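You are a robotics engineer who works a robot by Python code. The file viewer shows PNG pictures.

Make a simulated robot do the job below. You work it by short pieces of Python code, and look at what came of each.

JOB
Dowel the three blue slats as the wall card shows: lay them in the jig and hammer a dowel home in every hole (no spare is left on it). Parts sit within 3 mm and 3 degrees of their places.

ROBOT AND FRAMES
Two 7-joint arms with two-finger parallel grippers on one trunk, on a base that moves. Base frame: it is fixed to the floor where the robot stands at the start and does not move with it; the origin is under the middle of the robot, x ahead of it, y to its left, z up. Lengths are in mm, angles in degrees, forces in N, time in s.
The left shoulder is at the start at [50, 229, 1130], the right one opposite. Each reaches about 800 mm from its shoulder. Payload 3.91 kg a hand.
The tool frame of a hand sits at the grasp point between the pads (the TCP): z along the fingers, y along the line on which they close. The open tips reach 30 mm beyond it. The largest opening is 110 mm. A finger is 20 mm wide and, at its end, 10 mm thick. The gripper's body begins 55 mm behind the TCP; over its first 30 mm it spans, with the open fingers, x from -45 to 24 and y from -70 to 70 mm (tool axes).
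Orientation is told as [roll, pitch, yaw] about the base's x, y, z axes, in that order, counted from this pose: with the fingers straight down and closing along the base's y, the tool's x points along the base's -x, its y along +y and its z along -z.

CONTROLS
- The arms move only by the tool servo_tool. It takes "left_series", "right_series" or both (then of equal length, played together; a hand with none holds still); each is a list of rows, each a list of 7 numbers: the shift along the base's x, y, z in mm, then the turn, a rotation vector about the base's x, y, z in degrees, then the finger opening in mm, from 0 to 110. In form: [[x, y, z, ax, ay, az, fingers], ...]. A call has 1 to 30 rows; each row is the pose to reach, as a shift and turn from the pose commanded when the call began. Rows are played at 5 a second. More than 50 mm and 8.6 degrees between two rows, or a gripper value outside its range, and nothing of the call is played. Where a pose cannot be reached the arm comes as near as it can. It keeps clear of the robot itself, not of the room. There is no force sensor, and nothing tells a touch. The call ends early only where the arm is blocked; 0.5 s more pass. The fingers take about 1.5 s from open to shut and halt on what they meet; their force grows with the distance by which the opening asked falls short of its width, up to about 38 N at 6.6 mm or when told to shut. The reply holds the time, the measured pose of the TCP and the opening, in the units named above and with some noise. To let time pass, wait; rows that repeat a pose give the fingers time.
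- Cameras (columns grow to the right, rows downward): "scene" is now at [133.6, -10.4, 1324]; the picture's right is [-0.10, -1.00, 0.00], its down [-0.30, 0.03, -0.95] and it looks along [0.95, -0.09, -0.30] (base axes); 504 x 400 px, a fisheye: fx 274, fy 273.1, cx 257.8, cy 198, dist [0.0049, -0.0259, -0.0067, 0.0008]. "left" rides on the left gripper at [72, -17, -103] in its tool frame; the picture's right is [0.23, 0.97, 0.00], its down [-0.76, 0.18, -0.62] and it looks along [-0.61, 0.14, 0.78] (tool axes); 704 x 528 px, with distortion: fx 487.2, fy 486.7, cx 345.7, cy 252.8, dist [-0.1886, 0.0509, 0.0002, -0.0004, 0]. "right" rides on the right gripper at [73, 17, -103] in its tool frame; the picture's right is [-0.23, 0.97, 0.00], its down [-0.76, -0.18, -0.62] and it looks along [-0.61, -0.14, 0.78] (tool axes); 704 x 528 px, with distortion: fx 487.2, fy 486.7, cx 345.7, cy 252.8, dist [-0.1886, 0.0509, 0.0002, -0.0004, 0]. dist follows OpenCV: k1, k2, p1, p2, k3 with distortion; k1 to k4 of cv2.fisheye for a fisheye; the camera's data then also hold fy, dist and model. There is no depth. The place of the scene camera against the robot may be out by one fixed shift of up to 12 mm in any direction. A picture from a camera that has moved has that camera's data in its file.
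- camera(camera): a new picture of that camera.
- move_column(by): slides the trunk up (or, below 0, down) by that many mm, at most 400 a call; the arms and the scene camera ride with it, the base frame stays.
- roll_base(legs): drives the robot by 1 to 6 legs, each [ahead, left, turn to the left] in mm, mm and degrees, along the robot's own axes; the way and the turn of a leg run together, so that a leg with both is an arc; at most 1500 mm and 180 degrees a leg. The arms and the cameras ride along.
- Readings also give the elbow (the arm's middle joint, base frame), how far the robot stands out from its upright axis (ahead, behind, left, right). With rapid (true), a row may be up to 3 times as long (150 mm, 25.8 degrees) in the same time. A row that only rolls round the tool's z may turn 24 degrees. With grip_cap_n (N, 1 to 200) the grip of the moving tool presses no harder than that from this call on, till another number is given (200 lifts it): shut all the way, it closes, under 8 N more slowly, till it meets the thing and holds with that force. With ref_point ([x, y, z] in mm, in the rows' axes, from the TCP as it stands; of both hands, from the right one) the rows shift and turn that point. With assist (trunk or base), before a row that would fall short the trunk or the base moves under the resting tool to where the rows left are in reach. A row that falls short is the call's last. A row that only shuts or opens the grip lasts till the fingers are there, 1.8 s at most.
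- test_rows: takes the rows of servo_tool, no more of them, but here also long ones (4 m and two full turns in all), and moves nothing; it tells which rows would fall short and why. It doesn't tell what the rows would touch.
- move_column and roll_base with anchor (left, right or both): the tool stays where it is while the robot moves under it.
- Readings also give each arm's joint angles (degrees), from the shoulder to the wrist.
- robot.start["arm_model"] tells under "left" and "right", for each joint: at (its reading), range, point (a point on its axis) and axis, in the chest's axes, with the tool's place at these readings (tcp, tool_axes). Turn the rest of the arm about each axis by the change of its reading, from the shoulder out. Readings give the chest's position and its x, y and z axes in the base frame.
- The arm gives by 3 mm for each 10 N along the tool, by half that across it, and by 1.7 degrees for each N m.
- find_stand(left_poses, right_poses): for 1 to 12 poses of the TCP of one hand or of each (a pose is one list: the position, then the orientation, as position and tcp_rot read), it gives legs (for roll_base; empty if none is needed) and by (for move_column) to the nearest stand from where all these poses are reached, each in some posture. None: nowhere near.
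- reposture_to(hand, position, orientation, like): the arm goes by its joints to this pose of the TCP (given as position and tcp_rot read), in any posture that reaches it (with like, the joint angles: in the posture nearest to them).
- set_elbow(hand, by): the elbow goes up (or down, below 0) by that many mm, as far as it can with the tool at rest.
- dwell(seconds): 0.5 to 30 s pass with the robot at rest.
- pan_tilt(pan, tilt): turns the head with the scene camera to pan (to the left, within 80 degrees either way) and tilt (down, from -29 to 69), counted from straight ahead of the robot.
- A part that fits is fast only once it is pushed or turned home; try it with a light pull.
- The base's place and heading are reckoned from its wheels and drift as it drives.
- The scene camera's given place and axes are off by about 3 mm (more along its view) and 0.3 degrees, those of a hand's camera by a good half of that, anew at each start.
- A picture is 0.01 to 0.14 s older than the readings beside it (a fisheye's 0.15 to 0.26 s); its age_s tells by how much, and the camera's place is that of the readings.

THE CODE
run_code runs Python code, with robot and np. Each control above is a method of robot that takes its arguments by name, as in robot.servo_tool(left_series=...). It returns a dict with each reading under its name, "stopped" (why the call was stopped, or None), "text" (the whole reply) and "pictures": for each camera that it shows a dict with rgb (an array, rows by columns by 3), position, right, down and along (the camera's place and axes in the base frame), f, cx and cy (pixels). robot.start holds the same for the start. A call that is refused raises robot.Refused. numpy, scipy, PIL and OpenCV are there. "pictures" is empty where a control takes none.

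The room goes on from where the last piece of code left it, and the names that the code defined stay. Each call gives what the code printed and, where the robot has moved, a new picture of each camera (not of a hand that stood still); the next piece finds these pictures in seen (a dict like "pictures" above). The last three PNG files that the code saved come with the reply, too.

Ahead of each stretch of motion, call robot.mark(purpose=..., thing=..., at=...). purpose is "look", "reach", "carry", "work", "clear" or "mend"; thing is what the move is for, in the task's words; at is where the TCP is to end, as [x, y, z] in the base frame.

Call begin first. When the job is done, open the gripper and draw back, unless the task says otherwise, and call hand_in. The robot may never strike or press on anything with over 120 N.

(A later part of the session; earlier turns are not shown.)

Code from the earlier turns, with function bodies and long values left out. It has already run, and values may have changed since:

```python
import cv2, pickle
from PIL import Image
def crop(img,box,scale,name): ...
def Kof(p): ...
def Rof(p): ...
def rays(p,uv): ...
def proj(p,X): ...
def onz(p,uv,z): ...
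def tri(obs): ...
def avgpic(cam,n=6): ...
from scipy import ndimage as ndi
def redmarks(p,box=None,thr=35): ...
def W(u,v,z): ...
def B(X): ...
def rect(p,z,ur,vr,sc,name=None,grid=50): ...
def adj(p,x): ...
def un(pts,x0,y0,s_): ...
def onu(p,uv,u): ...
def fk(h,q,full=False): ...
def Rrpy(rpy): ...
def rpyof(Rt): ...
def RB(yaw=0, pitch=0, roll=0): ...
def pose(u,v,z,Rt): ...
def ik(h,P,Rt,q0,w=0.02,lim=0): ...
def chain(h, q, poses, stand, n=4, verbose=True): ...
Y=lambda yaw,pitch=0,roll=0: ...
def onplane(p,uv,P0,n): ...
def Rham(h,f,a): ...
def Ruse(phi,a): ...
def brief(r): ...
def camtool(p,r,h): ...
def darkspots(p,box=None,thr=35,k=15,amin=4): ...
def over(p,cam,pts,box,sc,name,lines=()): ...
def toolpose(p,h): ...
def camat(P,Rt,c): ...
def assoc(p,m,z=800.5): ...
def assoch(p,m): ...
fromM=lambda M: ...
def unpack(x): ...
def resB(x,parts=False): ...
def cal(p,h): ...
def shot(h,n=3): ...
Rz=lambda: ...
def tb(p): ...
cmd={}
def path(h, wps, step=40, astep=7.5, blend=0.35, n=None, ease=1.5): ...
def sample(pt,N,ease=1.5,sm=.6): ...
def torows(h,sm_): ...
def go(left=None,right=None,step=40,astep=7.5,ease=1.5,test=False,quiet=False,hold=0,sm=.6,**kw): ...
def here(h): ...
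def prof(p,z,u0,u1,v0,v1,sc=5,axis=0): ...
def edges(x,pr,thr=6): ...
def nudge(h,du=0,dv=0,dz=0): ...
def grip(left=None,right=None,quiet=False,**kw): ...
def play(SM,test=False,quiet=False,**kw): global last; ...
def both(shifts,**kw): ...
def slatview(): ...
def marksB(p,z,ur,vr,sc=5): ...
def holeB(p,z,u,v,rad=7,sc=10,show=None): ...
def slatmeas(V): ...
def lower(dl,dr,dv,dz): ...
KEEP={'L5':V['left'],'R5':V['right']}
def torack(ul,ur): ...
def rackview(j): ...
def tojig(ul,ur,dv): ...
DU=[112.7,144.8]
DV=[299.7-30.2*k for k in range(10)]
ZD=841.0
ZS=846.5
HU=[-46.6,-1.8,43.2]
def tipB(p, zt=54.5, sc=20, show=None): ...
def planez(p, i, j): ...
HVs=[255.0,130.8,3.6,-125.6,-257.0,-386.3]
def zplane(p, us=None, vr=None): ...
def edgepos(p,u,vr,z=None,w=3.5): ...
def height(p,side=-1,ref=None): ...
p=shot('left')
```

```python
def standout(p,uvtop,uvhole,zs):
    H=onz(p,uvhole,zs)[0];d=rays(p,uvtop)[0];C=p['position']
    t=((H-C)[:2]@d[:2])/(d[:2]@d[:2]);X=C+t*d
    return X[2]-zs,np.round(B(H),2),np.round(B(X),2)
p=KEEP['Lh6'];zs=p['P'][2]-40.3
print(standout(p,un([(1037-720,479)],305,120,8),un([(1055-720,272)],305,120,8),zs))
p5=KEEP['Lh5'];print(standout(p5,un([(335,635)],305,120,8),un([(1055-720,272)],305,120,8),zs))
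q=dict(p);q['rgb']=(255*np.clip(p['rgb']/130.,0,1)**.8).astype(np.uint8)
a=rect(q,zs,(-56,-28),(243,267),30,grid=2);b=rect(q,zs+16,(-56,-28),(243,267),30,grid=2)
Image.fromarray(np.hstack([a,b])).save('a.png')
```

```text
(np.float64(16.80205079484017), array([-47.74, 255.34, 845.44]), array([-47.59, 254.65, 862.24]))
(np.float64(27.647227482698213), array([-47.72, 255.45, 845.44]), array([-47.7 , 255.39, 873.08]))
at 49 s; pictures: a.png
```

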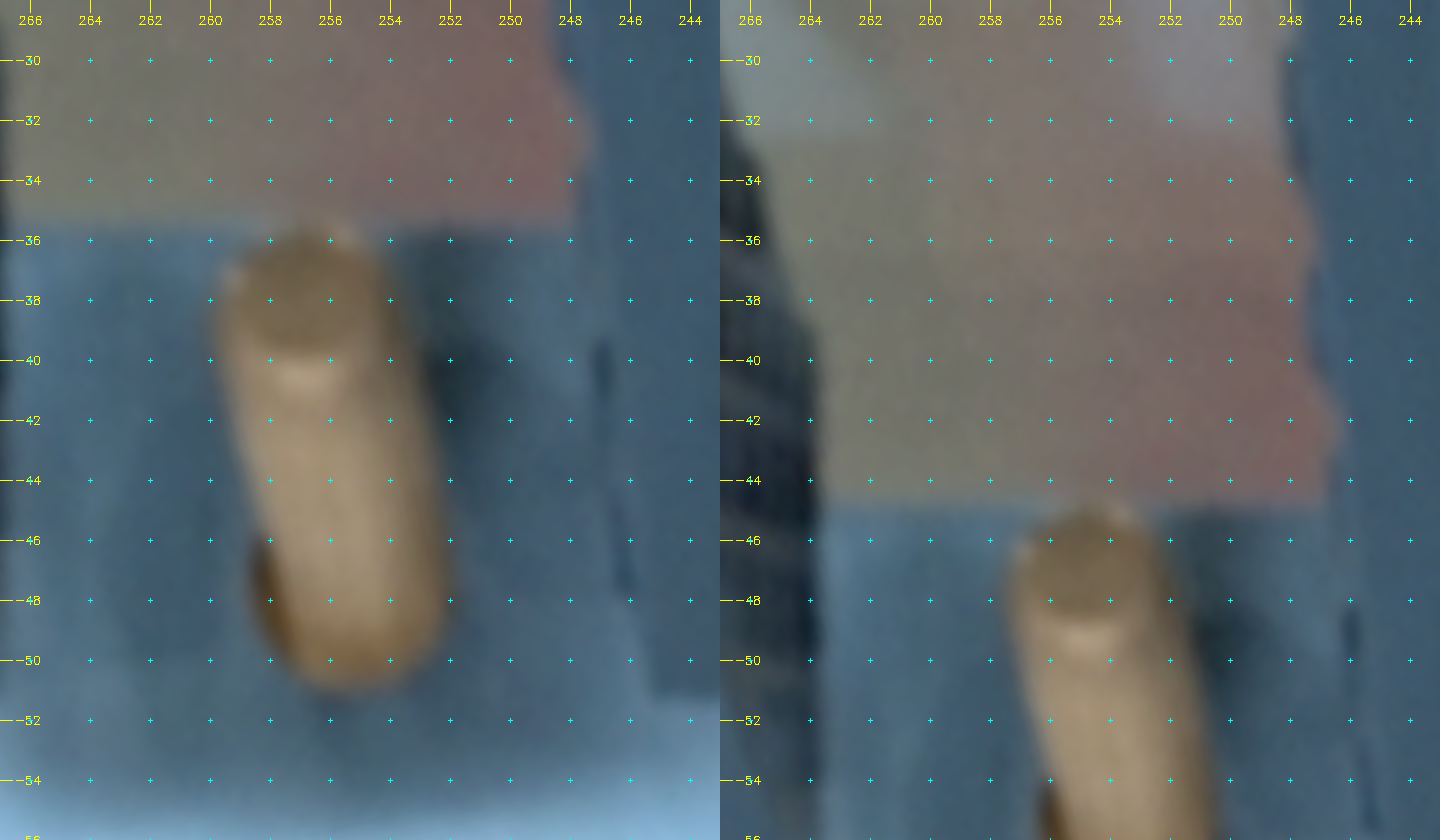

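```python
def topB(p,u,v,z=ZD,sc=10,show=None):
    # centre of an upright dowel's top: far end of its outline
    C=B(p['position']);d=np.array([u,v])-C[:2];d/=np.linalg.norm(d);n=np.array([-d[1],d[0]])
    ss=np.arange(-10,8,1/sc);tt=np.arange(-5.5,5.5,1/sc);S_,T_=np.meshgrid(ss,tt,indexing='ij')
    X=W(u+S_*d[0]+T_*n[0],v+S_*d[1]+T_*n[1],z);uv=proj(p,X.reshape(-1,3)).astype(np.float32).reshape(*S_.shape,2)
    im=cv2.remap(p['rgb'],uv[...,0],uv[...,1],cv2.INTER_CUBIC).astype(float)
    w=ndi.gaussian_filter(im[...,0]-.7*im[...,2],2)
    band=w[(ss>-7)&(ss<-3)].mean(0);lo=np.percentile(band,15);th=lo+.4*(band.max()-lo)
    i=np.argmax(band);a=i;b=i
    while a>0 and band[a]>th:a-=1
    while b<len(tt)-1 and band[b]>th:b+=1
    t0=(tt[a]+tt[b])/2
    ax=w[:,abs(tt-t0)<1].mean(1);g=-ndi.gaussian_filter1d(ax,2,order=1);g[ss<-.5]=0;g[ss>6]=0;s0=ss[np.argmax(g)]-2.4
    if show is not None:
        o=im.astype(np.uint8);cv2.circle(o,(int((t0-tt[0])*sc),int((s0-ss[0])*sc)),int(2.4*sc),(255,0,0),1);show.append(o[::-1,::-1])
    return np.array([u,v])+s0*d+t0*n,tt[b]-tt[a]
print(topB(KEEP['Lt2'],111.7,266.8),tb(KEEP['Lt2']))
PB={'left':np.array([-.2,-.9,0.]),'right':np.array([0,0,0.])}
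def reach_dowel(h,row,k,rise=28):
    c=here(h);g=np.array([DU[row],DV[k],855.])+PB[h]
    robot.mark(purpose="reach",thing="a dowel in the tray",at=[float(x) for x in W(*g)])
    d=g[:2]-c[:2];d/=np.linalg.norm(d);zt=max(c[2]+rise,912)
    wp=[((c[0],c[1],zt-4),None,18,22),((c[0]+d[0]*25,c[1]+d[1]*25,zt+4),None,None),((g[0]-d[0]*18,g[1]-d[1]*18,905),Y(0),None),((g[0],g[1],888),None,None,28),(g,None,None,20)]
    r=go(**{h:wp},step=42,quiet=True,sm=.5)
    p=shot(h);T=B(p['P']);sh=[];t,wd=topB(p,T[0],T[1],z=T[2]-14.5,show=sh)
    print('at dowel',row,k,'cmd',np.round(g,1),'tcp',np.round(T,1),'offset',np.round(t-T[:2],2),'w %.1f'%wd,'stopped',r['stopped'])
    return p,t-T[:2],sh[0]
p,off,im=reach_dowel('left',1,1);KEEP['Lt4']=p
rect(p,B(p['P'])[2]-14.5,(100,165),(200,310),12,'a.png',grid=10)
```

```text
(array([111.64447928, 267.96594059]), np.float64(5.4999999999999805)) (array([111.7, 266.8, 856.1]), array([-0.16, -0.06,  0.11]))
at dowel 1 1 cmd [144.6 268.6 855. ] tcp [144.1 269.2 856.1] offset [-12.18  -2.34] w 5.3 stopped None
at 51 s; pictures: scene, left, a.png
```

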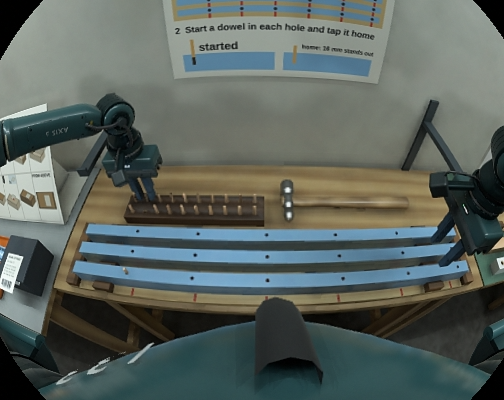

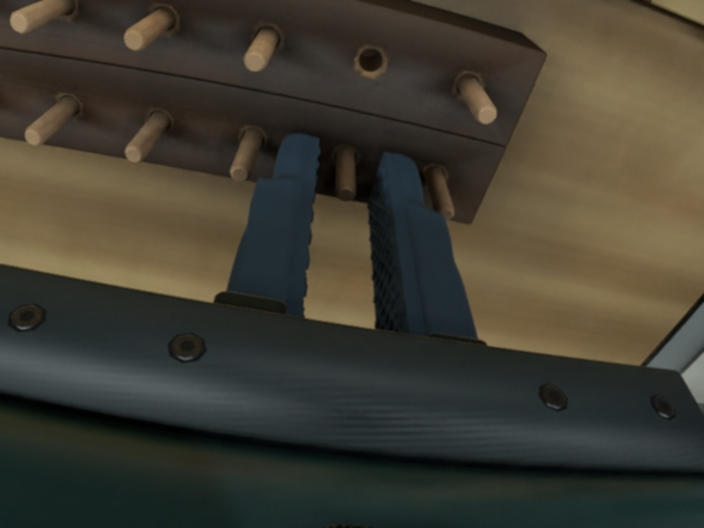

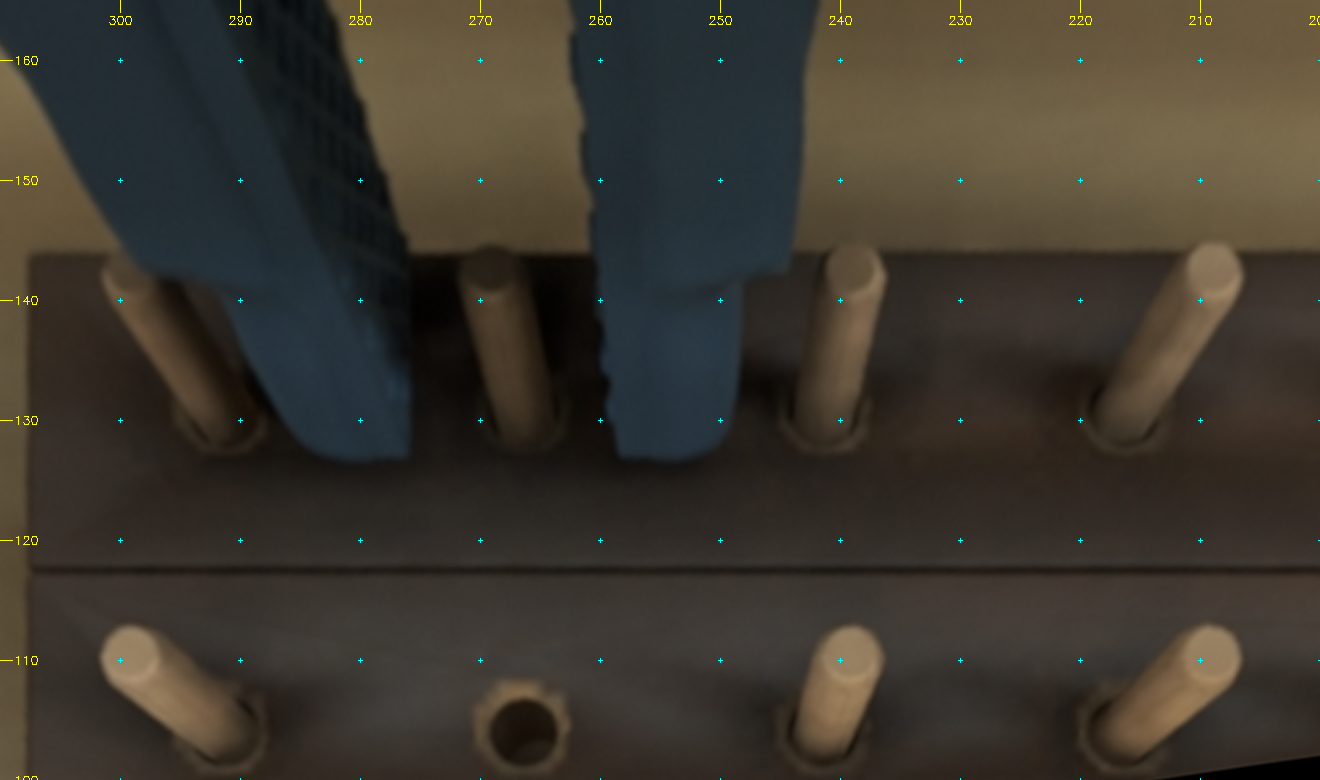

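```python
def topB(p,u,v,z=ZD,sc=10,show=None):
    C=B(p['position']);d=np.array([u,v])-C[:2];d/=np.linalg.norm(d);n=np.array([-d[1],d[0]])
    ss=np.arange(-12,8,1/sc);tt=np.arange(-5.5,5.5,1/sc);S_,T_=np.meshgrid(ss,tt,indexing='ij')
    X=W(u+S_*d[0]+T_*n[0],v+S_*d[1]+T_*n[1],z);uv=proj(p,X.reshape(-1,3)).astype(np.float32).reshape(*S_.shape,2)
    im=cv2.remap(p['rgb'],uv[...,0],uv[...,1],cv2.INTER_CUBIC).astype(float)
    w=ndi.gaussian_filter(im[...,0]-.7*im[...,2],2)
    band=w[(ss>-9)&(ss<-5)].mean(0);lo=np.percentile(band,15);th=lo+.4*(band.max()-lo)
    i=np.argmax(band);a=i;b=i
    while a>0 and band[a]>th:a-=1
    while b<len(tt)-1 and band[b]>th:b+=1
    t0=(tt[a]+tt[b])/2
    ax=im[:,abs(tt-t0)<.8,0].mean(1);g=abs(ndi.gaussian_filter1d(ax,2,order=1));g[ss<-.3]=0;g[ss>5.5]=0;s0=ss[np.argmax(g)]-2.15
    if show is not None:
        o=np.clip(im*2,0,255).astype(np.uint8);cv2.circle(o,(int((t0-tt[0])*sc),int((s0-ss[0])*sc)),int(2.15*sc),(255,0,0),1);show.append(o[::-1,::-1])
    return np.array([u,v])+s0*d+t0*n,tt[b]-tt[a]
print(topB(KEEP['Lt4'],144.1,269.2,841.6))
HB={'left':np.array([-1.,-1.2,0.]),'right':np.array([0,0,0.])}
ORD=['first','second','third','fourth','fifth','sixth'];SL=['front','middle','back']
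def carry_dowel(h,j,i):
    r=grip(**{h:0},quiet=True);wd=r[h+'_width'];assert 3<wd<7,wd
    g=np.array([HU[j],HVs[i],914.])+HB[h];c=here(h)
    robot.mark(purpose="carry",thing=f"a dowel, to the {SL[j]} slat's {ORD[i]} hole",at=[float(x) for x in W(g[0],g[1],890)])
    d=g[:2]-c[:2];d/=np.linalg.norm(d)
    wp=[((c[0],c[1],884),None,None,18),((c[0]+d[0]*8,c[1]+d[1]*8,926),None,None,32),((g[0]-d[0]*14,g[1]-d[1]*14,930),None,None),(g,None,None,20)]
    r=go(**{h:wp},step=42,quiet=True,sm=.5)
    p=shot(h);print('over hole',j,i,'width',wd,r[h+'_width'],'cmd',np.round(g,1),tb(p),'stopped',r['stopped'])
    return p
p=carry_dowel('left',0,1);KEEP['Lh7']=p
sh=[];print(tipB(p,show=sh),holeB(p,ZS,HU[0],HVs[1],rad=8),planez(p,1,0),height(p))
zs=p['P'][2]-height(p)
rect(p,zs,(-60,-25),(240,290),25,'a.png',grid=2)
```

```text
(array([142.41335128, 269.18529999]), np.float64(5.299999999999981))
over hole 0 1 width 4.1 4.1 cmd [-47.6 129.6 914. ] (array([-45.4, 130.4, 915. ]), array([-0.12, -0.01,  0.17])) stopped None
(array([-48.06902956, 130.53233733, 860.47925669]), np.float64(0.5012471186302546), array([-2.69797996,  0.25332874])) [-46.69540403 130.13499549   6.60694981   6.42311574] [np.float64(846.2548344117893)] 69.383412705084
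at 55 s; pictures: scene, left, a.png
```

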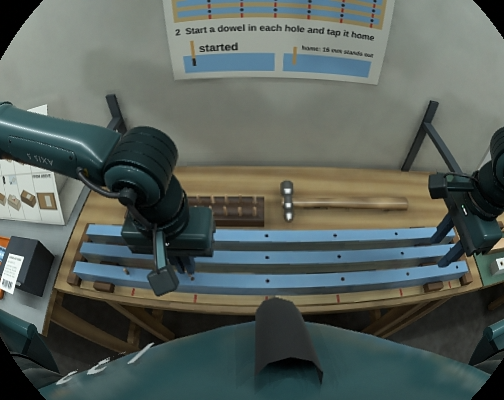

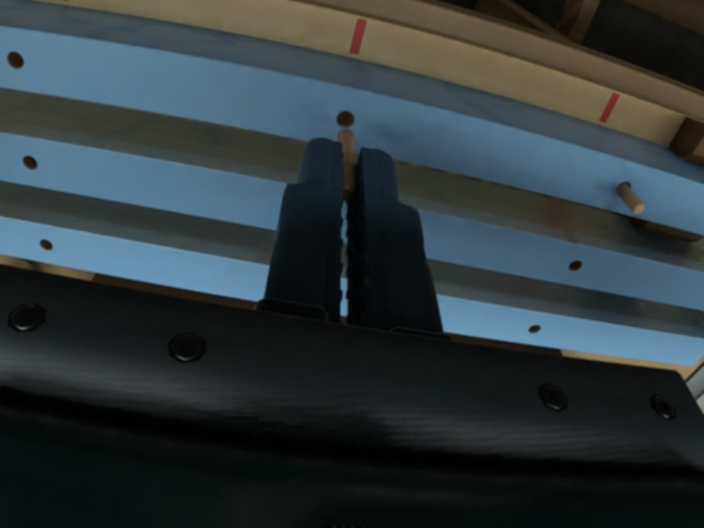

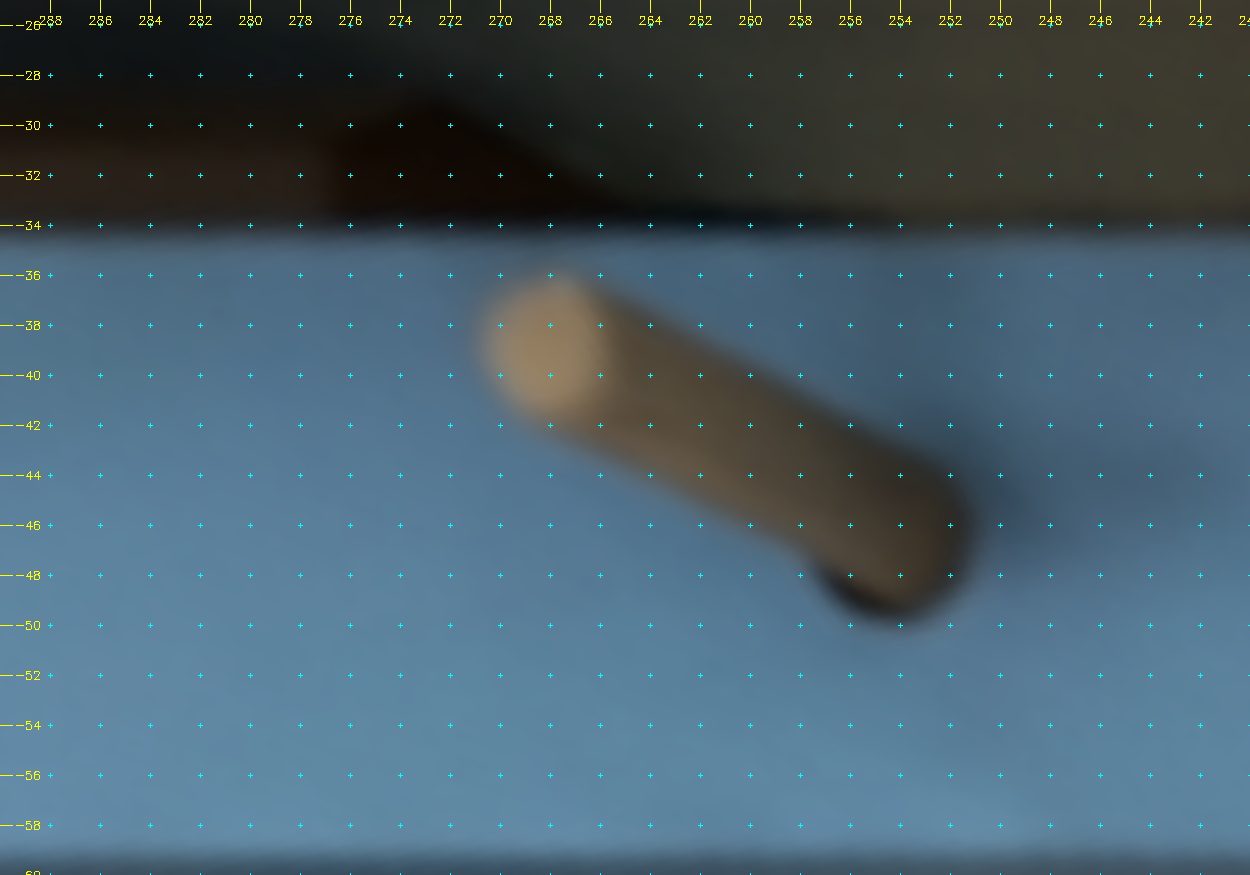

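```python
def tipB(p,zt=54.5,sc=20,show=None):
    T=B(p['P']+p['Rt']@np.array([0,0,zt]));C=B(p['position'])
    ur=(T[0]-8,T[0]+5);vr=(T[1]-6,T[1]+6)
    im=rect(p,T[2],ur,vr,sc,grid=0).astype(float)
    ims=ndi.gaussian_filter(im,(2,2,0))
    d=(T-C)[:2];d/=np.linalg.norm(d)
    def samp(P): return np.stack([ndi.map_coordinates(ims[...,k],[(ur[1]-P[...,0])*sc,(vr[1]-P[...,1])*sc],order=1,mode='nearest') for k in range(3)],-1)
    ang=np.radians(np.linspace(-75,75,31));dirs=-np.c_[d[0]*np.cos(ang)-d[1]*np.sin(ang),d[0]*np.sin(ang)+d[1]*np.cos(ang)]
    best=None
    for du in np.arange(-3.5,2.5,.1):
        for dv in np.arange(-1.5,1.51,.1):
            c=T[:2]+[du,dv];a=samp(c+dirs*2.25);b=samp(c+dirs*2.95)
            fa=a[:,0]-.8*a[:,2];fb=b[:,0]-.8*b[:,2];s_=np.mean(np.sqrt(np.clip(fa-fb,0,None)))+.02*np.mean(a[:,0])
            if best is None or s_>best[0]: best=(s_,c)
    c=best[1]
    if show is not None:
        o=np.clip(im*1.5,0,255).astype(np.uint8);cv2.circle(o,(int((vr[1]-c[1])*sc),int((ur[1]-c[0])*sc)),int(2.6*sc),(255,0,0),1);show.append(o)
    return np.r_[c,T[2]],best[0],c-T[:2]
sh=[];print(tipB(KEEP['Lh1'],show=sh));print(tipB(p,show=sh))
Image.fromarray(cv2.resize(np.hstack(sh),None,fx=2,fy=2)).save('a.png')
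Image.fromarray(np.hstack([cv2.resize(np.clip(KEEP[k]['rgb'][100:220,315:385]*1.5,0,255).astype(np.uint8),None,fx=8,fy=8,interpolation=cv2.INTER_CUBIC) for k in ('Lh1','Lh7')])).save('b.png')
```

```text
(array([-46.54989863, 256.44346252, 861.33529901]), np.float64(7.016126124450929), array([0.5, 0.2]))
(array([-46.27104959, 130.37900859, 860.47925669]), np.float64(6.596385057170782), array([-0.9,  0.1]))
at 55 s; pictures: a.png, b.png
```

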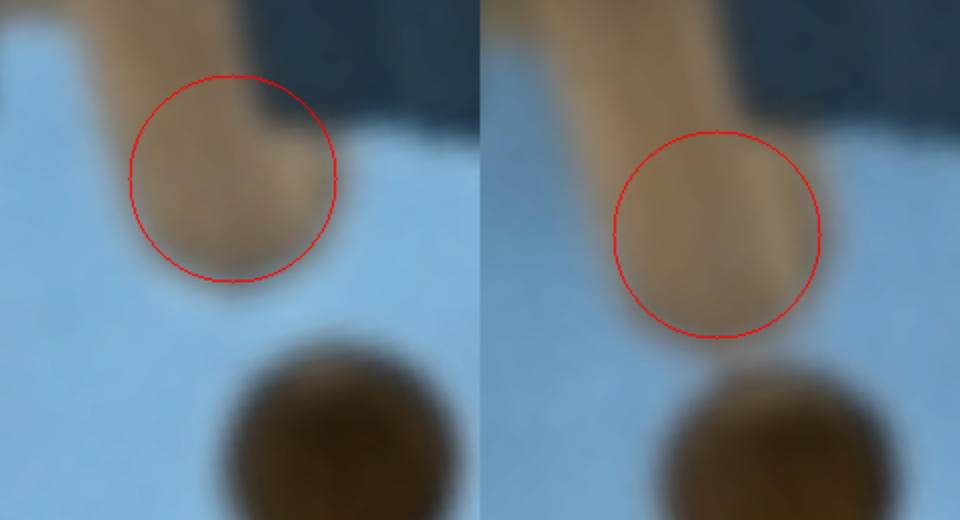

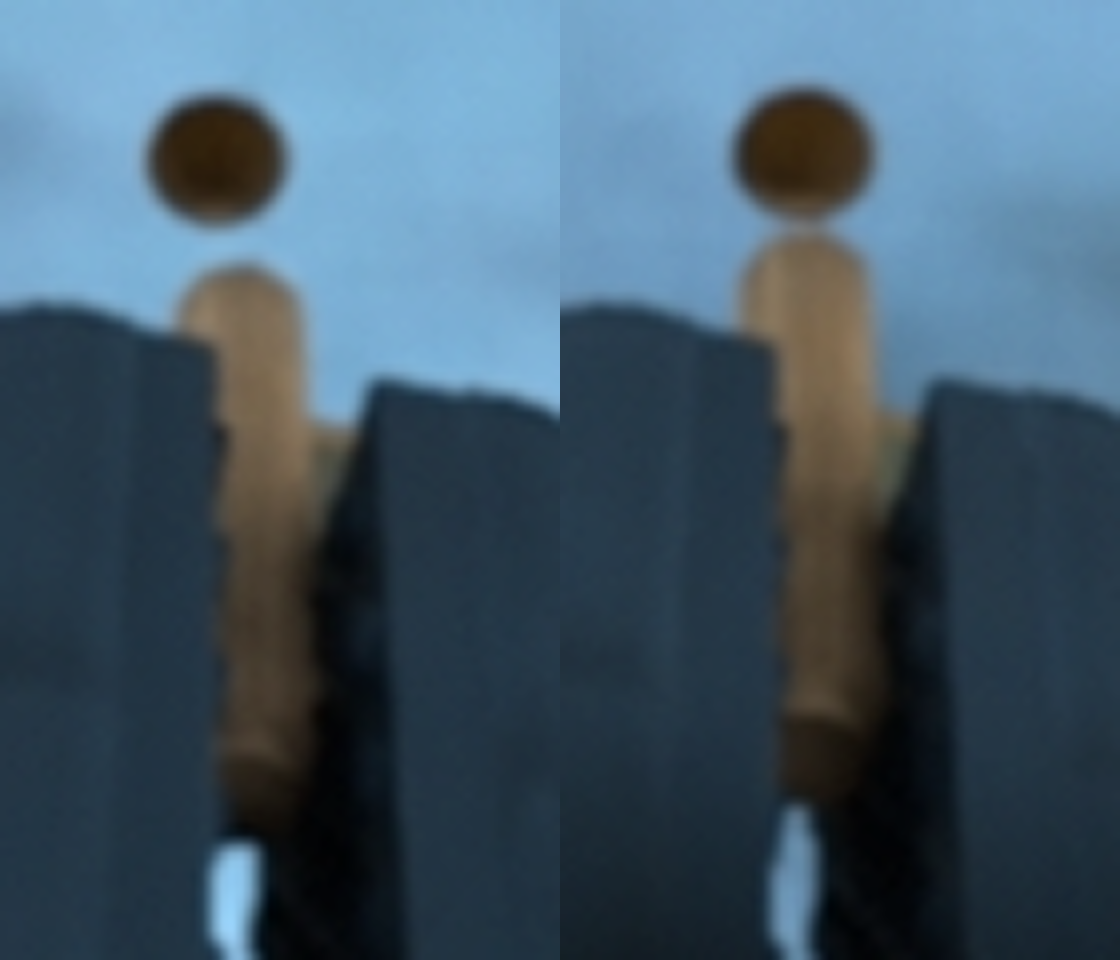

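```python
robot.mark(purpose="work",thing="start the dowel in the front slat's second hole",at=[float(x) for x in W(HU[0],HVs[1],890)])
r=go(left=[(nudge('left',-.4,-.2,-8),None,None,10),(nudge('left',-.4,-.2,-25),None,None,6)],sm=.2,quiet=True)
p=shot('left');print(tb(p),here('left'),height(p));KEEP['Lh8']=p
def zoomrow(ks,name='a.png',box=(305,110,395,220),sc=7,gain=1.5):
    Image.fromarray(np.hstack([cv2.resize(np.clip((KEEP[k] if isinstance(k,str) else k)['rgb'][box[1]:box[3],box[0]:box[2]]*gain,0,255).astype(np.uint8),None,fx=sc,fy=sc,interpolation=cv2.INTER_CUBIC) for k in ks])).save(name)
zoomrow(['Lh7','Lh8'])
```

```text
(array([-47. , 129.8, 888.5]), array([-0.1 , -0.12,  0.12])) [-48.  129.4 889. ] 42.78745489684306
at 56 s; pictures: scene, left, a.png
```

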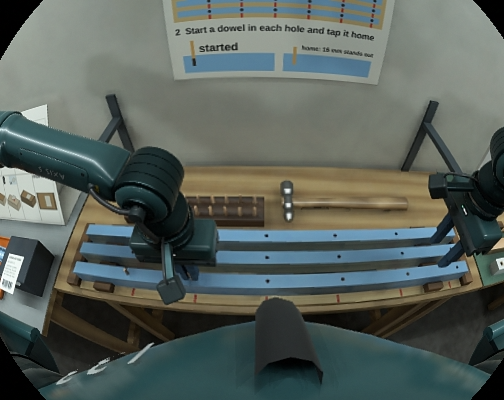

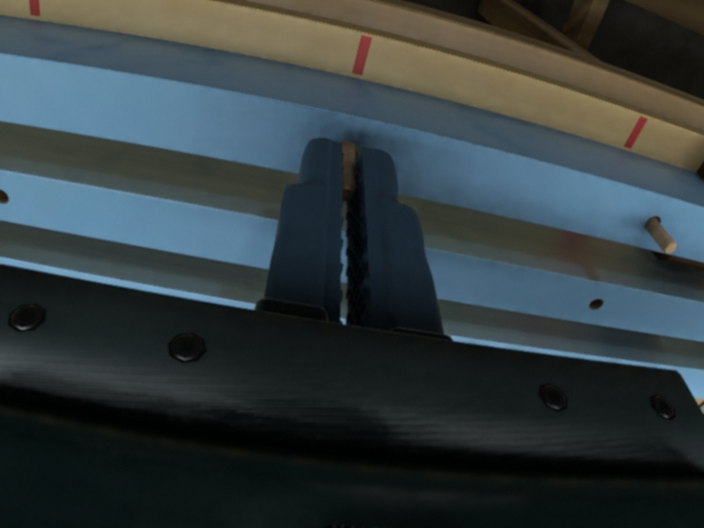

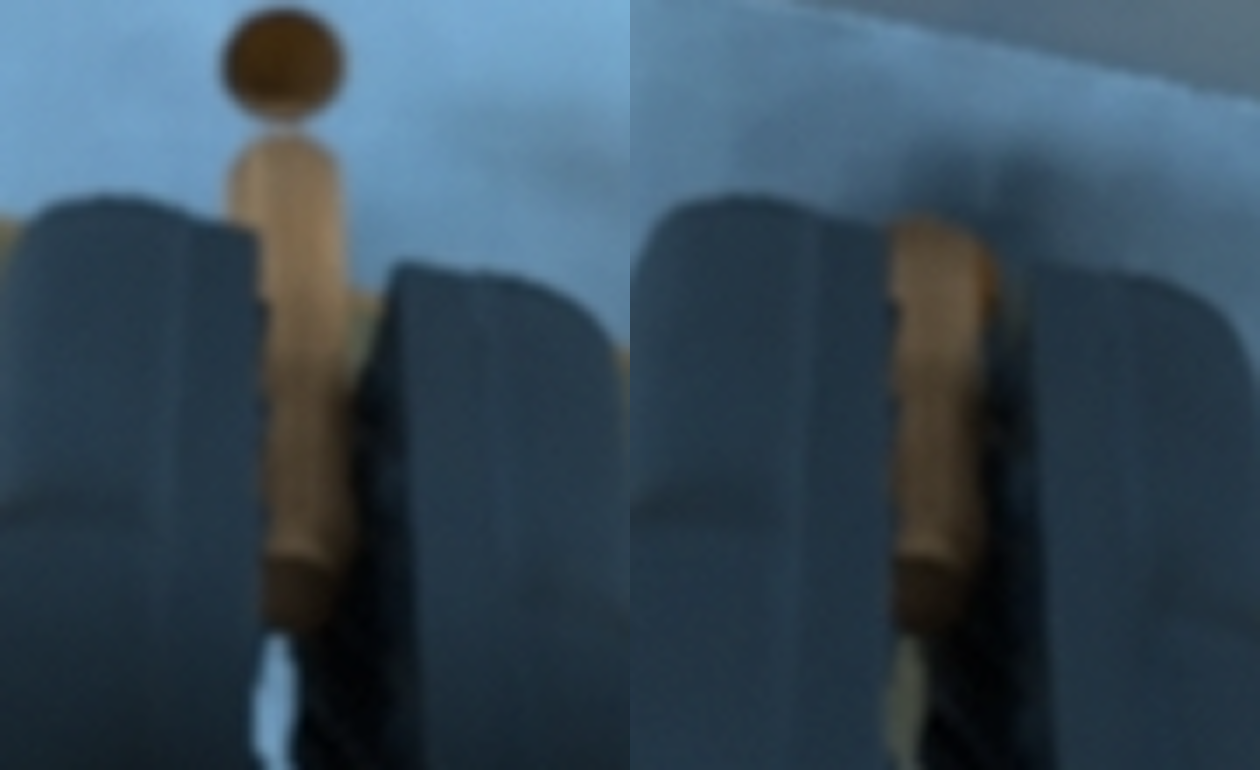

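```python
robot.mark(purpose="clear",thing="the started dowel",at=[float(x) for x in W(HU[0],HVs[1],915)])
r=grip(left=18,quiet=True)
p=shot('left');print(tb(p),here('left'),height(p));KEEP['Lh9']=p
zoomrow(['Lh8','Lh9'])
zs=p['P'][2]-height(p)
q=dict(p);q['rgb']=(255*np.clip(p['rgb']/150.,0,1)**.8).astype(np.uint8)
a=rect(q,zs,(-56,-24),(120,142),25,grid=2);b=rect(q,zs,(-56,-24),(246,280),25,grid=2)
Image.fromarray(np.hstack([b,a])).save('b.png');print(B(p['position']),zs)
```

```text
(array([-47.3, 129.8, 888.4]), array([-0.08, -0.12,  0.09])) [-48.  129.4 889. ] 42.82061731694046
[-119.84809243  113.49737164  990.96855728] 845.6093617667386
at 57 s; pictures: scene, left, a.png, b.png
```

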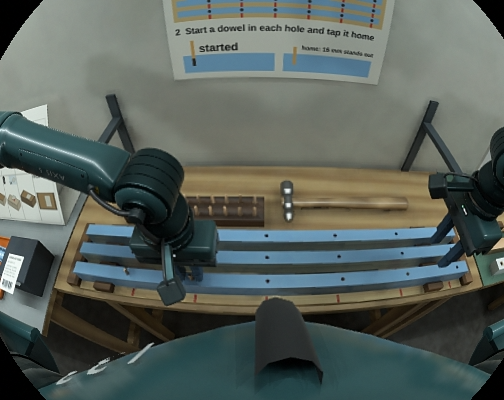

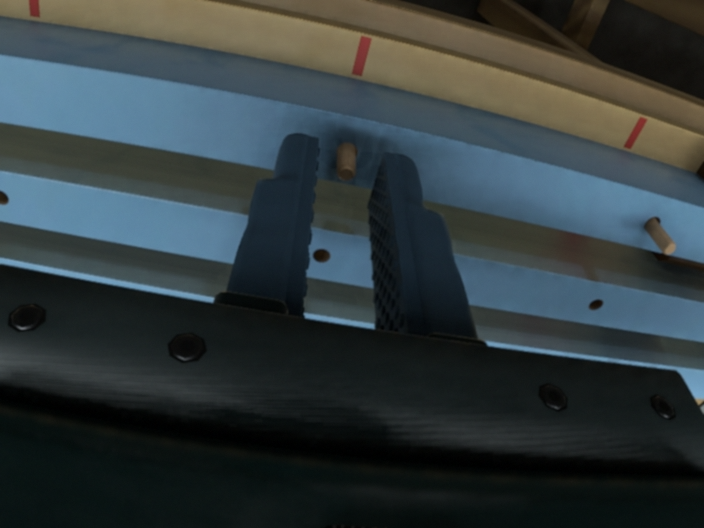

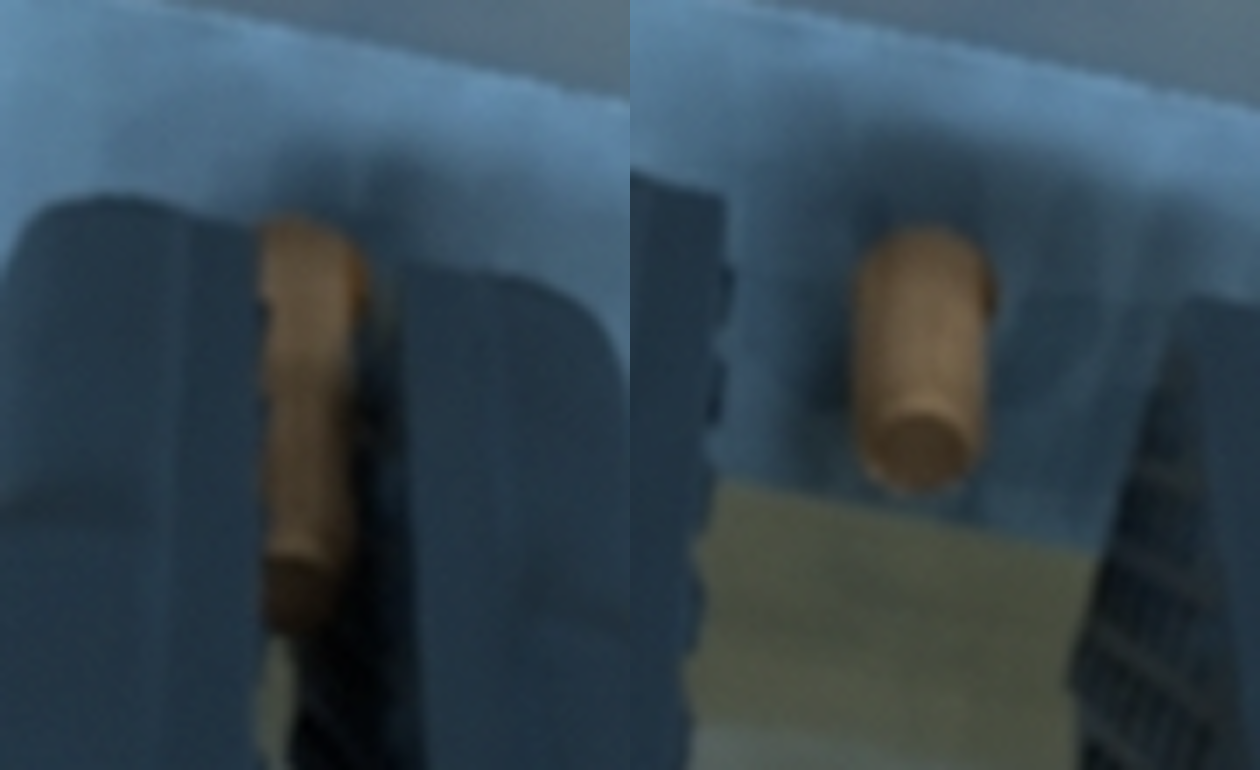

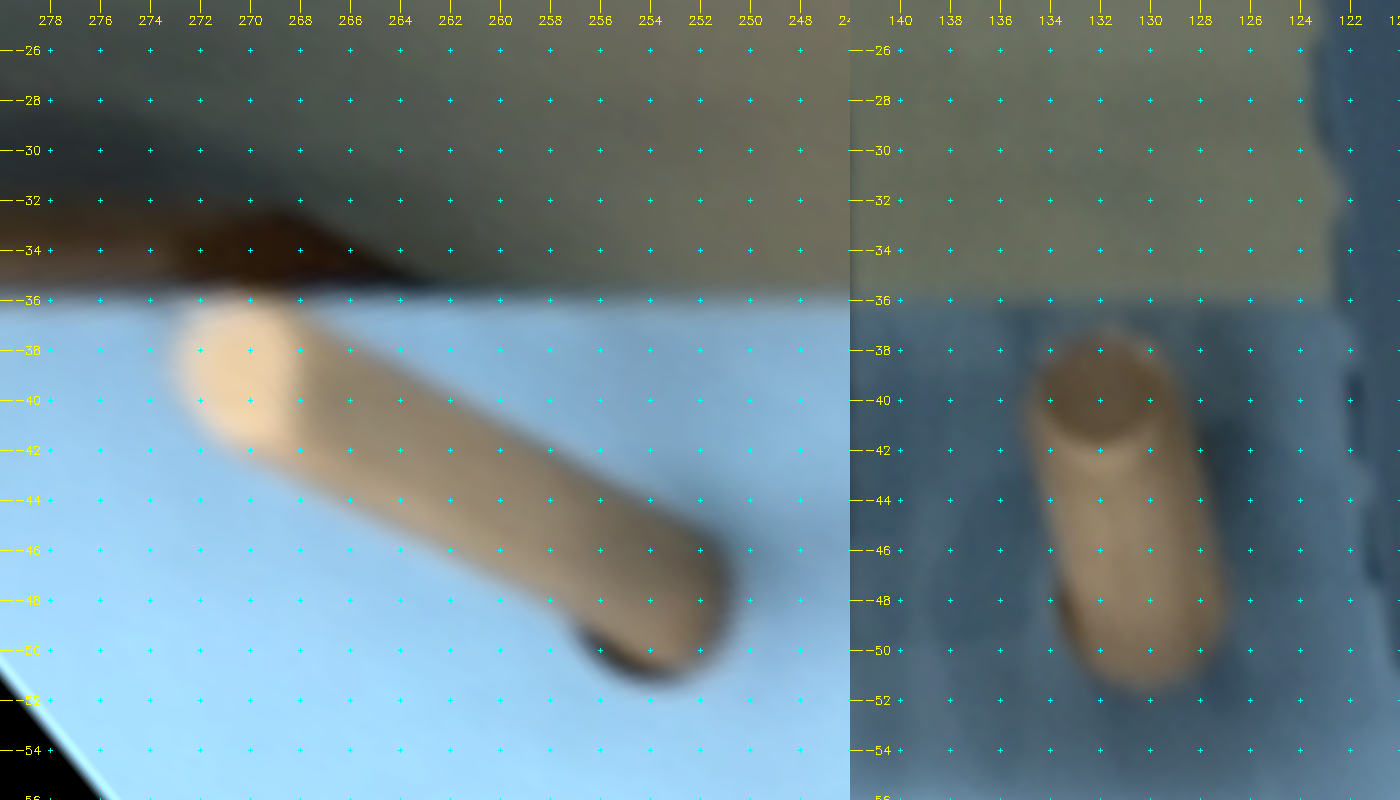

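```python
GZ=859.0;ZT=58.5   # grasp height, and the tip's distance from the TCP
def reach_dowel(h,row,k,rise=28):
    c=here(h);g=np.array([DU[row],DV[k],GZ])+PB[h]
    robot.mark(purpose="reach",thing="a dowel in the tray",at=[float(x) for x in W(*g)])
    d=g[:2]-c[:2];d/=np.linalg.norm(d);zt=max(c[2]+rise,912)
    wp=[((c[0],c[1],zt-4),None,18,22),((c[0]+d[0]*25,c[1]+d[1]*25,zt+4),None,None),((g[0]-d[0]*18,g[1]-d[1]*18,905),Y(0),None),((g[0],g[1],888),None,None,28),(g,None,None,20)]
    r=go(**{h:wp},step=42,quiet=True,sm=.5)
    p=shot(h);T=B(p['P']);sh=[];t,wd=topB(p,T[0],T[1],z=T[2]-(ZT-40),show=sh)
    print('at dowel',row,k,'cmd',np.round(g,1),'tcp',np.round(T,1),'offset',np.round(t-T[:2],2),'w %.1f'%wd,'stopped',r['stopped'])
    return p,t-T[:2],sh[0]
def carry_dowel(h,j,i):
    r=grip(**{h:0},quiet=True);wd=r[h+'_width'];assert 3<wd<7,wd
    g=np.array([HU[j],HVs[i],ZS-1+ZT+15])+HB[h];c=here(h)
    robot.mark(purpose="carry",thing=f"a dowel, to the {SL[j]} slat's {ORD[i]} hole",at=[float(x) for x in W(g[0],g[1],882)])
    d=g[:2]-c[:2];d/=np.linalg.norm(d)
    wp=[((c[0],c[1],886),None,None,18),((c[0]+d[0]*8,c[1]+d[1]*8,932),None,None,32),((g[0]-d[0]*14,g[1]-d[1]*14,936),None,None),(g,None,None,20)]
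    r=go(**{h:wp},step=42,quiet=True,sm=.5)
    p=shot(h);print('over hole',j,i,'width',wd,r[h+'_width'],'cmd',np.round(g,1),tb(p),'stopped',r['stopped'])
    return p
def aim(p,j,i,name='a.png'):
    hh=height(p);zs=p['P'][2]-hh;sh=[]
    t,sc_,off=tipB(p,zt=ZT,show=sh);ho=holeB(p,zs,HU[j],HVs[i],rad=8)
    print('height %.2f zs %.2f'%(hh,zs),'planez',np.round(planez(p,i,j),2),'tip',np.round(t,2),'off',np.round(off,2),'score %.1f'%sc_,'hole',np.round(ho,2),'corr',np.round(ho[:2]-t[:2],2))
    if name: Image.fromarray(cv2.resize(sh[0],None,fx=2,fy=2)).save(name)
    return ho[:2]-t[:2],hh
PB['left']=np.array([-.7,-.9,0])
p,off,im=reach_dowel('left',0,2)
assert abs(off[1])<1.6 and abs(off[0])<4
p=carry_dowel('left',0,2);cor,hh=aim(p,0,2);KEEP['Lh10']=p
```

```text
at dowel 0 2 cmd [112.  238.4 859. ] tcp [112.7 241.1 861.4] offset [-0.97 -0.48] w 5.3 stopped None
over hole 0 2 width 4.3 4.3 cmd [-47.6   2.4 919. ] (array([-46.4,   2. , 919.9]), array([-0.18, -0.17,  0.17])) stopped None
height 74.40 zs 845.46 planez [846.47] tip [-46.33   1.82 861.37] off [-0.1  0. ] score 5.9 hole [-46.86   3.15   6.41   6.47] corr [-0.53  1.33]
at 62 s; pictures: scene, left, a.png
```

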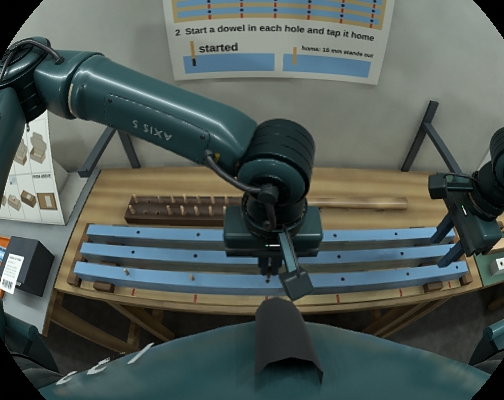

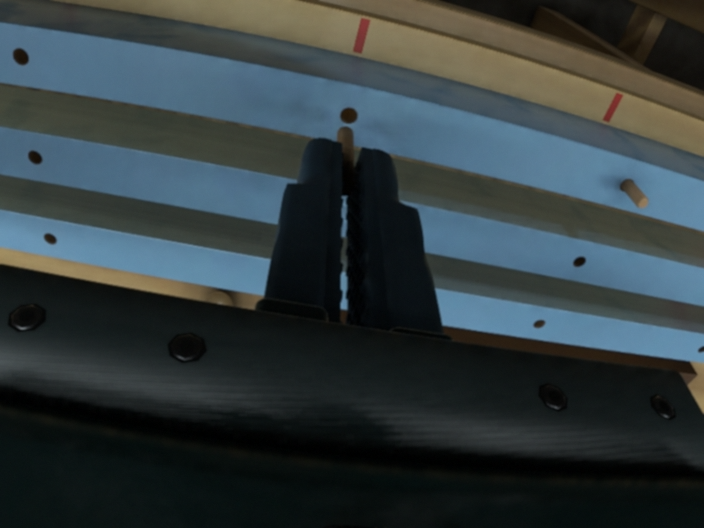

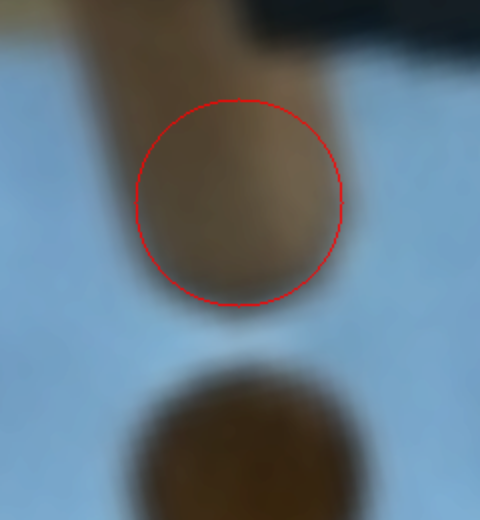

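```python
robot.mark(purpose="work",thing="start the dowel in the front slat's third hole",at=[float(x) for x in W(HU[0],HVs[2],880)])
r=go(left=[(nudge('left',-.75,1.3,-8),None,None,10),(nudge('left',-.75,1.3,-24),None,None,7)],sm=.2,quiet=True)
p=shot('left');h1=height(p);print(tb(p),here('left'),h1);KEEP['Lh11']=p
assert h1<ZT-6
r=go(left=[(nudge('left',0,0,-(h1-(ZT-24))-4.5),None,None,7)],sm=.2,quiet=True)
p=shot('left');print(tb(p),here('left'),height(p));KEEP['Lh12']=p
zoomrow(['Lh10','Lh11','Lh12'],sc=6,gain=2)
```

```text
(array([-47.3,   3.9, 902.7]), array([ 0.03, -0.36,  0.1 ])) [-48.35   3.7  895.  ] 57.838766986465316
Traceback (most recent call last):
  File "code53", line 5, in <module>
    assert h1<ZT-6
           ^^^^^^^
AssertionError
at 64 s; pictures: scene, left
```

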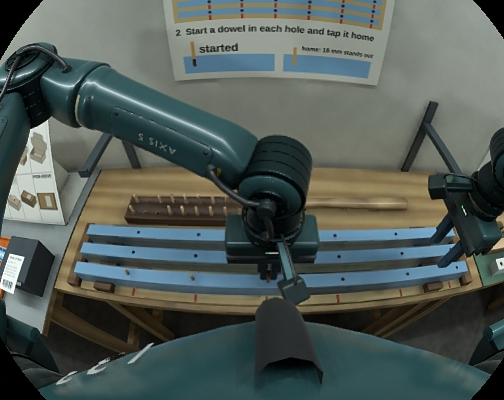

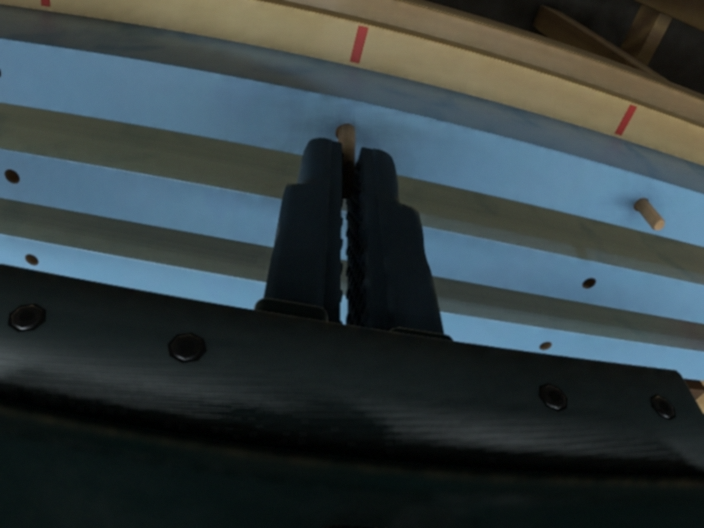

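```python
zoomrow(['Lh10','Lh11'],sc=8,gain=2,box=(310,100,390,215))
p=KEEP['Lh11'];zs=p['P'][2]-57.5
q=dict(p);q['rgb']=(255*np.clip(p['rgb']/150.,0,1)**.8).astype(np.uint8)
rect(q,zs,(-62,-30),(-10,18),30,'b.png',grid=2)
print([edgepos(p,u,(-50,-22),z=zs) for u in (-59.5,-35,-15,10)],holeB(p,zs,HU[1],HVs[1]),holeB(p,zs,HU[1],HVs[3]))
```

```text
[np.float64(-60.06066222961266), np.float64(-35.50987235121107), np.float64(-15.148340596582539), np.float64(9.586248796117191)] [ -2.38048209 131.59303649   6.20369863   6.13478566] [  -2.73517197 -125.30399091    6.24032119    6.29236259]
at 64 s; pictures: a.png, b.png
```

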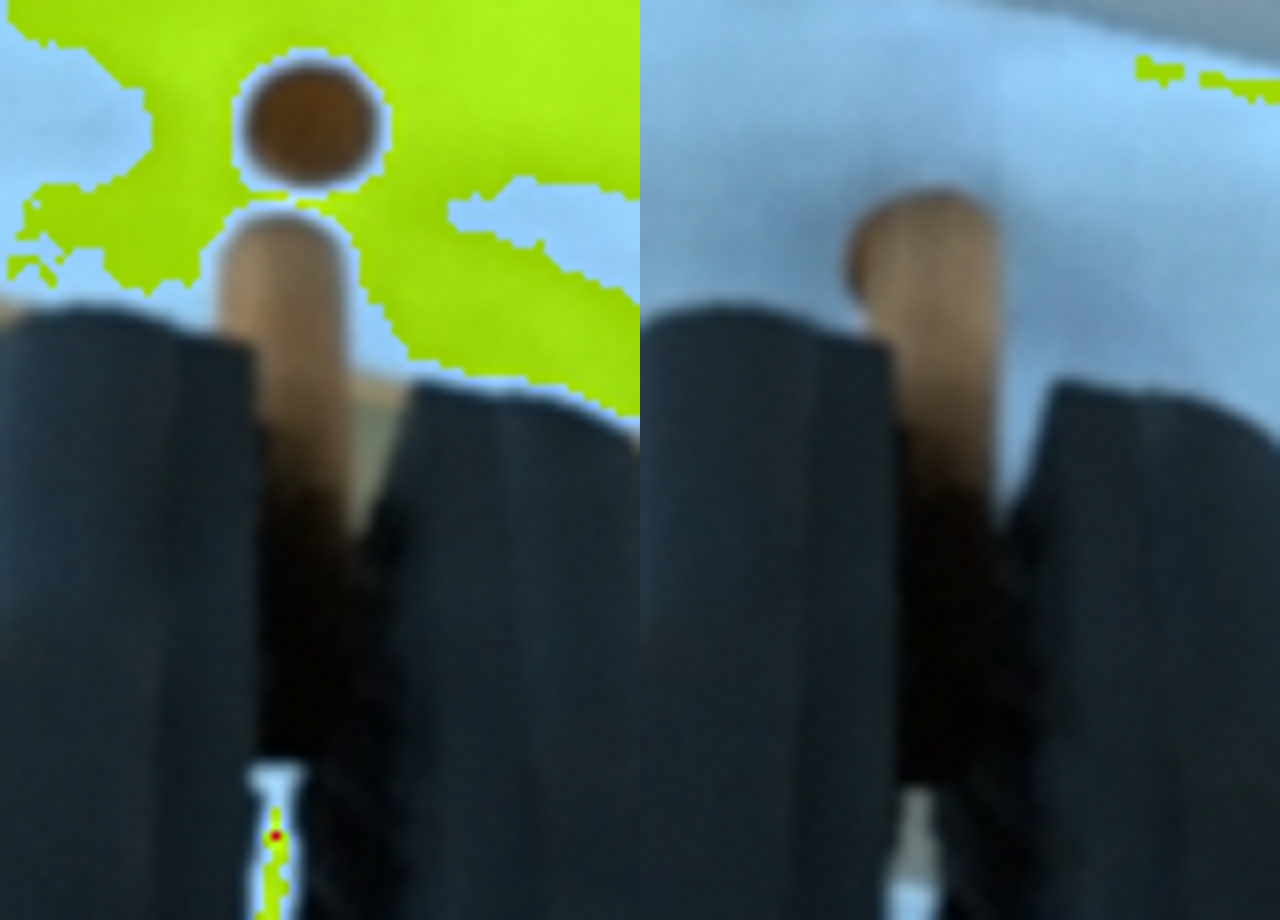

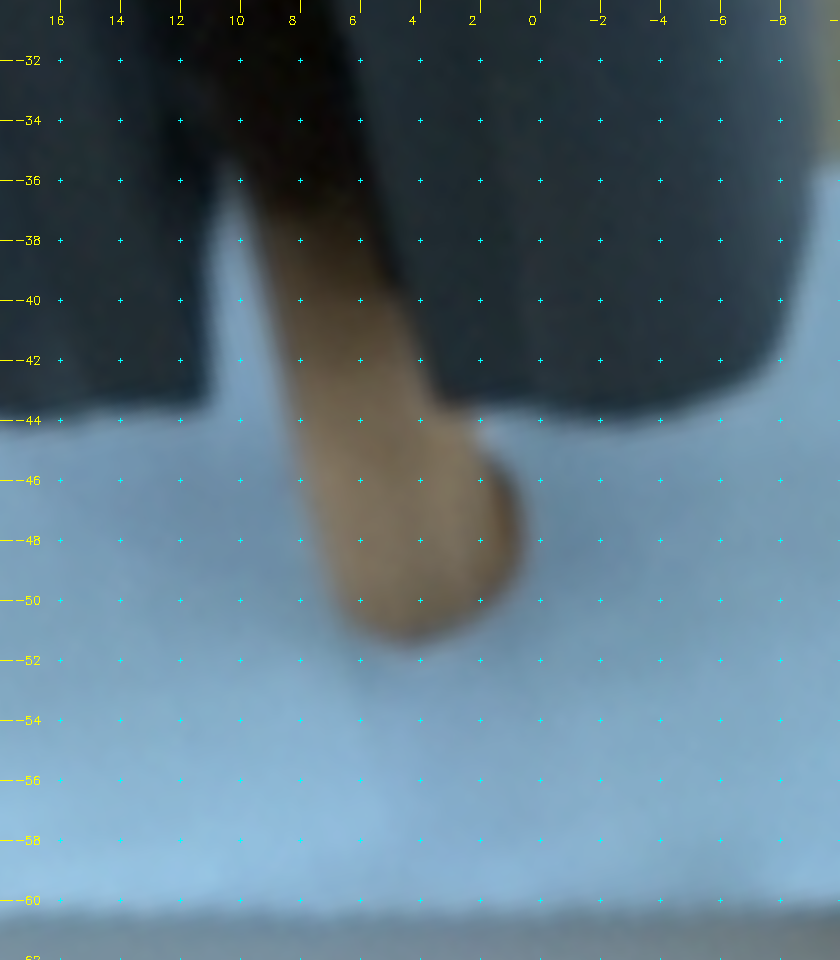

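```python
robot.mark(purpose="mend",thing="the dowel caught on the hole's rim",at=[float(x) for x in W(HU[0],HVs[2],900)])
def zoomrow(ks,name='a.png',box=(305,110,395,220),sc=7,gain=1.5):
    Image.fromarray(np.hstack([cv2.resize(np.clip((KEEP[k] if isinstance(k,str) else k)['rgb'][box[1]:box[3],box[0]:box[2]].astype(float)*gain,0,255).astype(np.uint8),None,fx=sc,fy=sc,interpolation=cv2.INTER_CUBIC) for k in ks])).save(name)
def steps(h,shifts,**kw):
    c=here(h);return play({h:[(W(*(c+np.array(s_,float))),cmd[h][1],cmd[h][2]) for s_ in shifts]},quiet=True,**kw)
r=steps('left',[(0,0,4),(.2,-.1,6),(1.0,-.4,6),(1.0,-.4,5.5)])
p=shot('left');hh=height(p);print(tb(p),here('left'),hh);KEEP['Lh12']=p
def mouth(p,j,i,name='b.png',dz=.5):
    zs=p['P'][2]-height(p)+dz
    q=dict(p);q['rgb']=(255*np.clip(p['rgb']/170.,0,1)**.8).astype(np.uint8)
    return rect(q,zs,(round(HU[j])-15,round(HU[j])+12),(round(HVs[i])-12,round(HVs[i])+12),30,name,grid=2)
mouth(p,0,2);zoomrow(['Lh10','Lh11','Lh12'],sc=6,gain=1.7)
```

```text
(array([-46. ,   3.9, 903.1]), array([-0.05, -0.19,  0.1 ])) [-47.35   3.3  900.5 ] 57.702579552743146
at 65 s; pictures: scene, b.png, a.png
```

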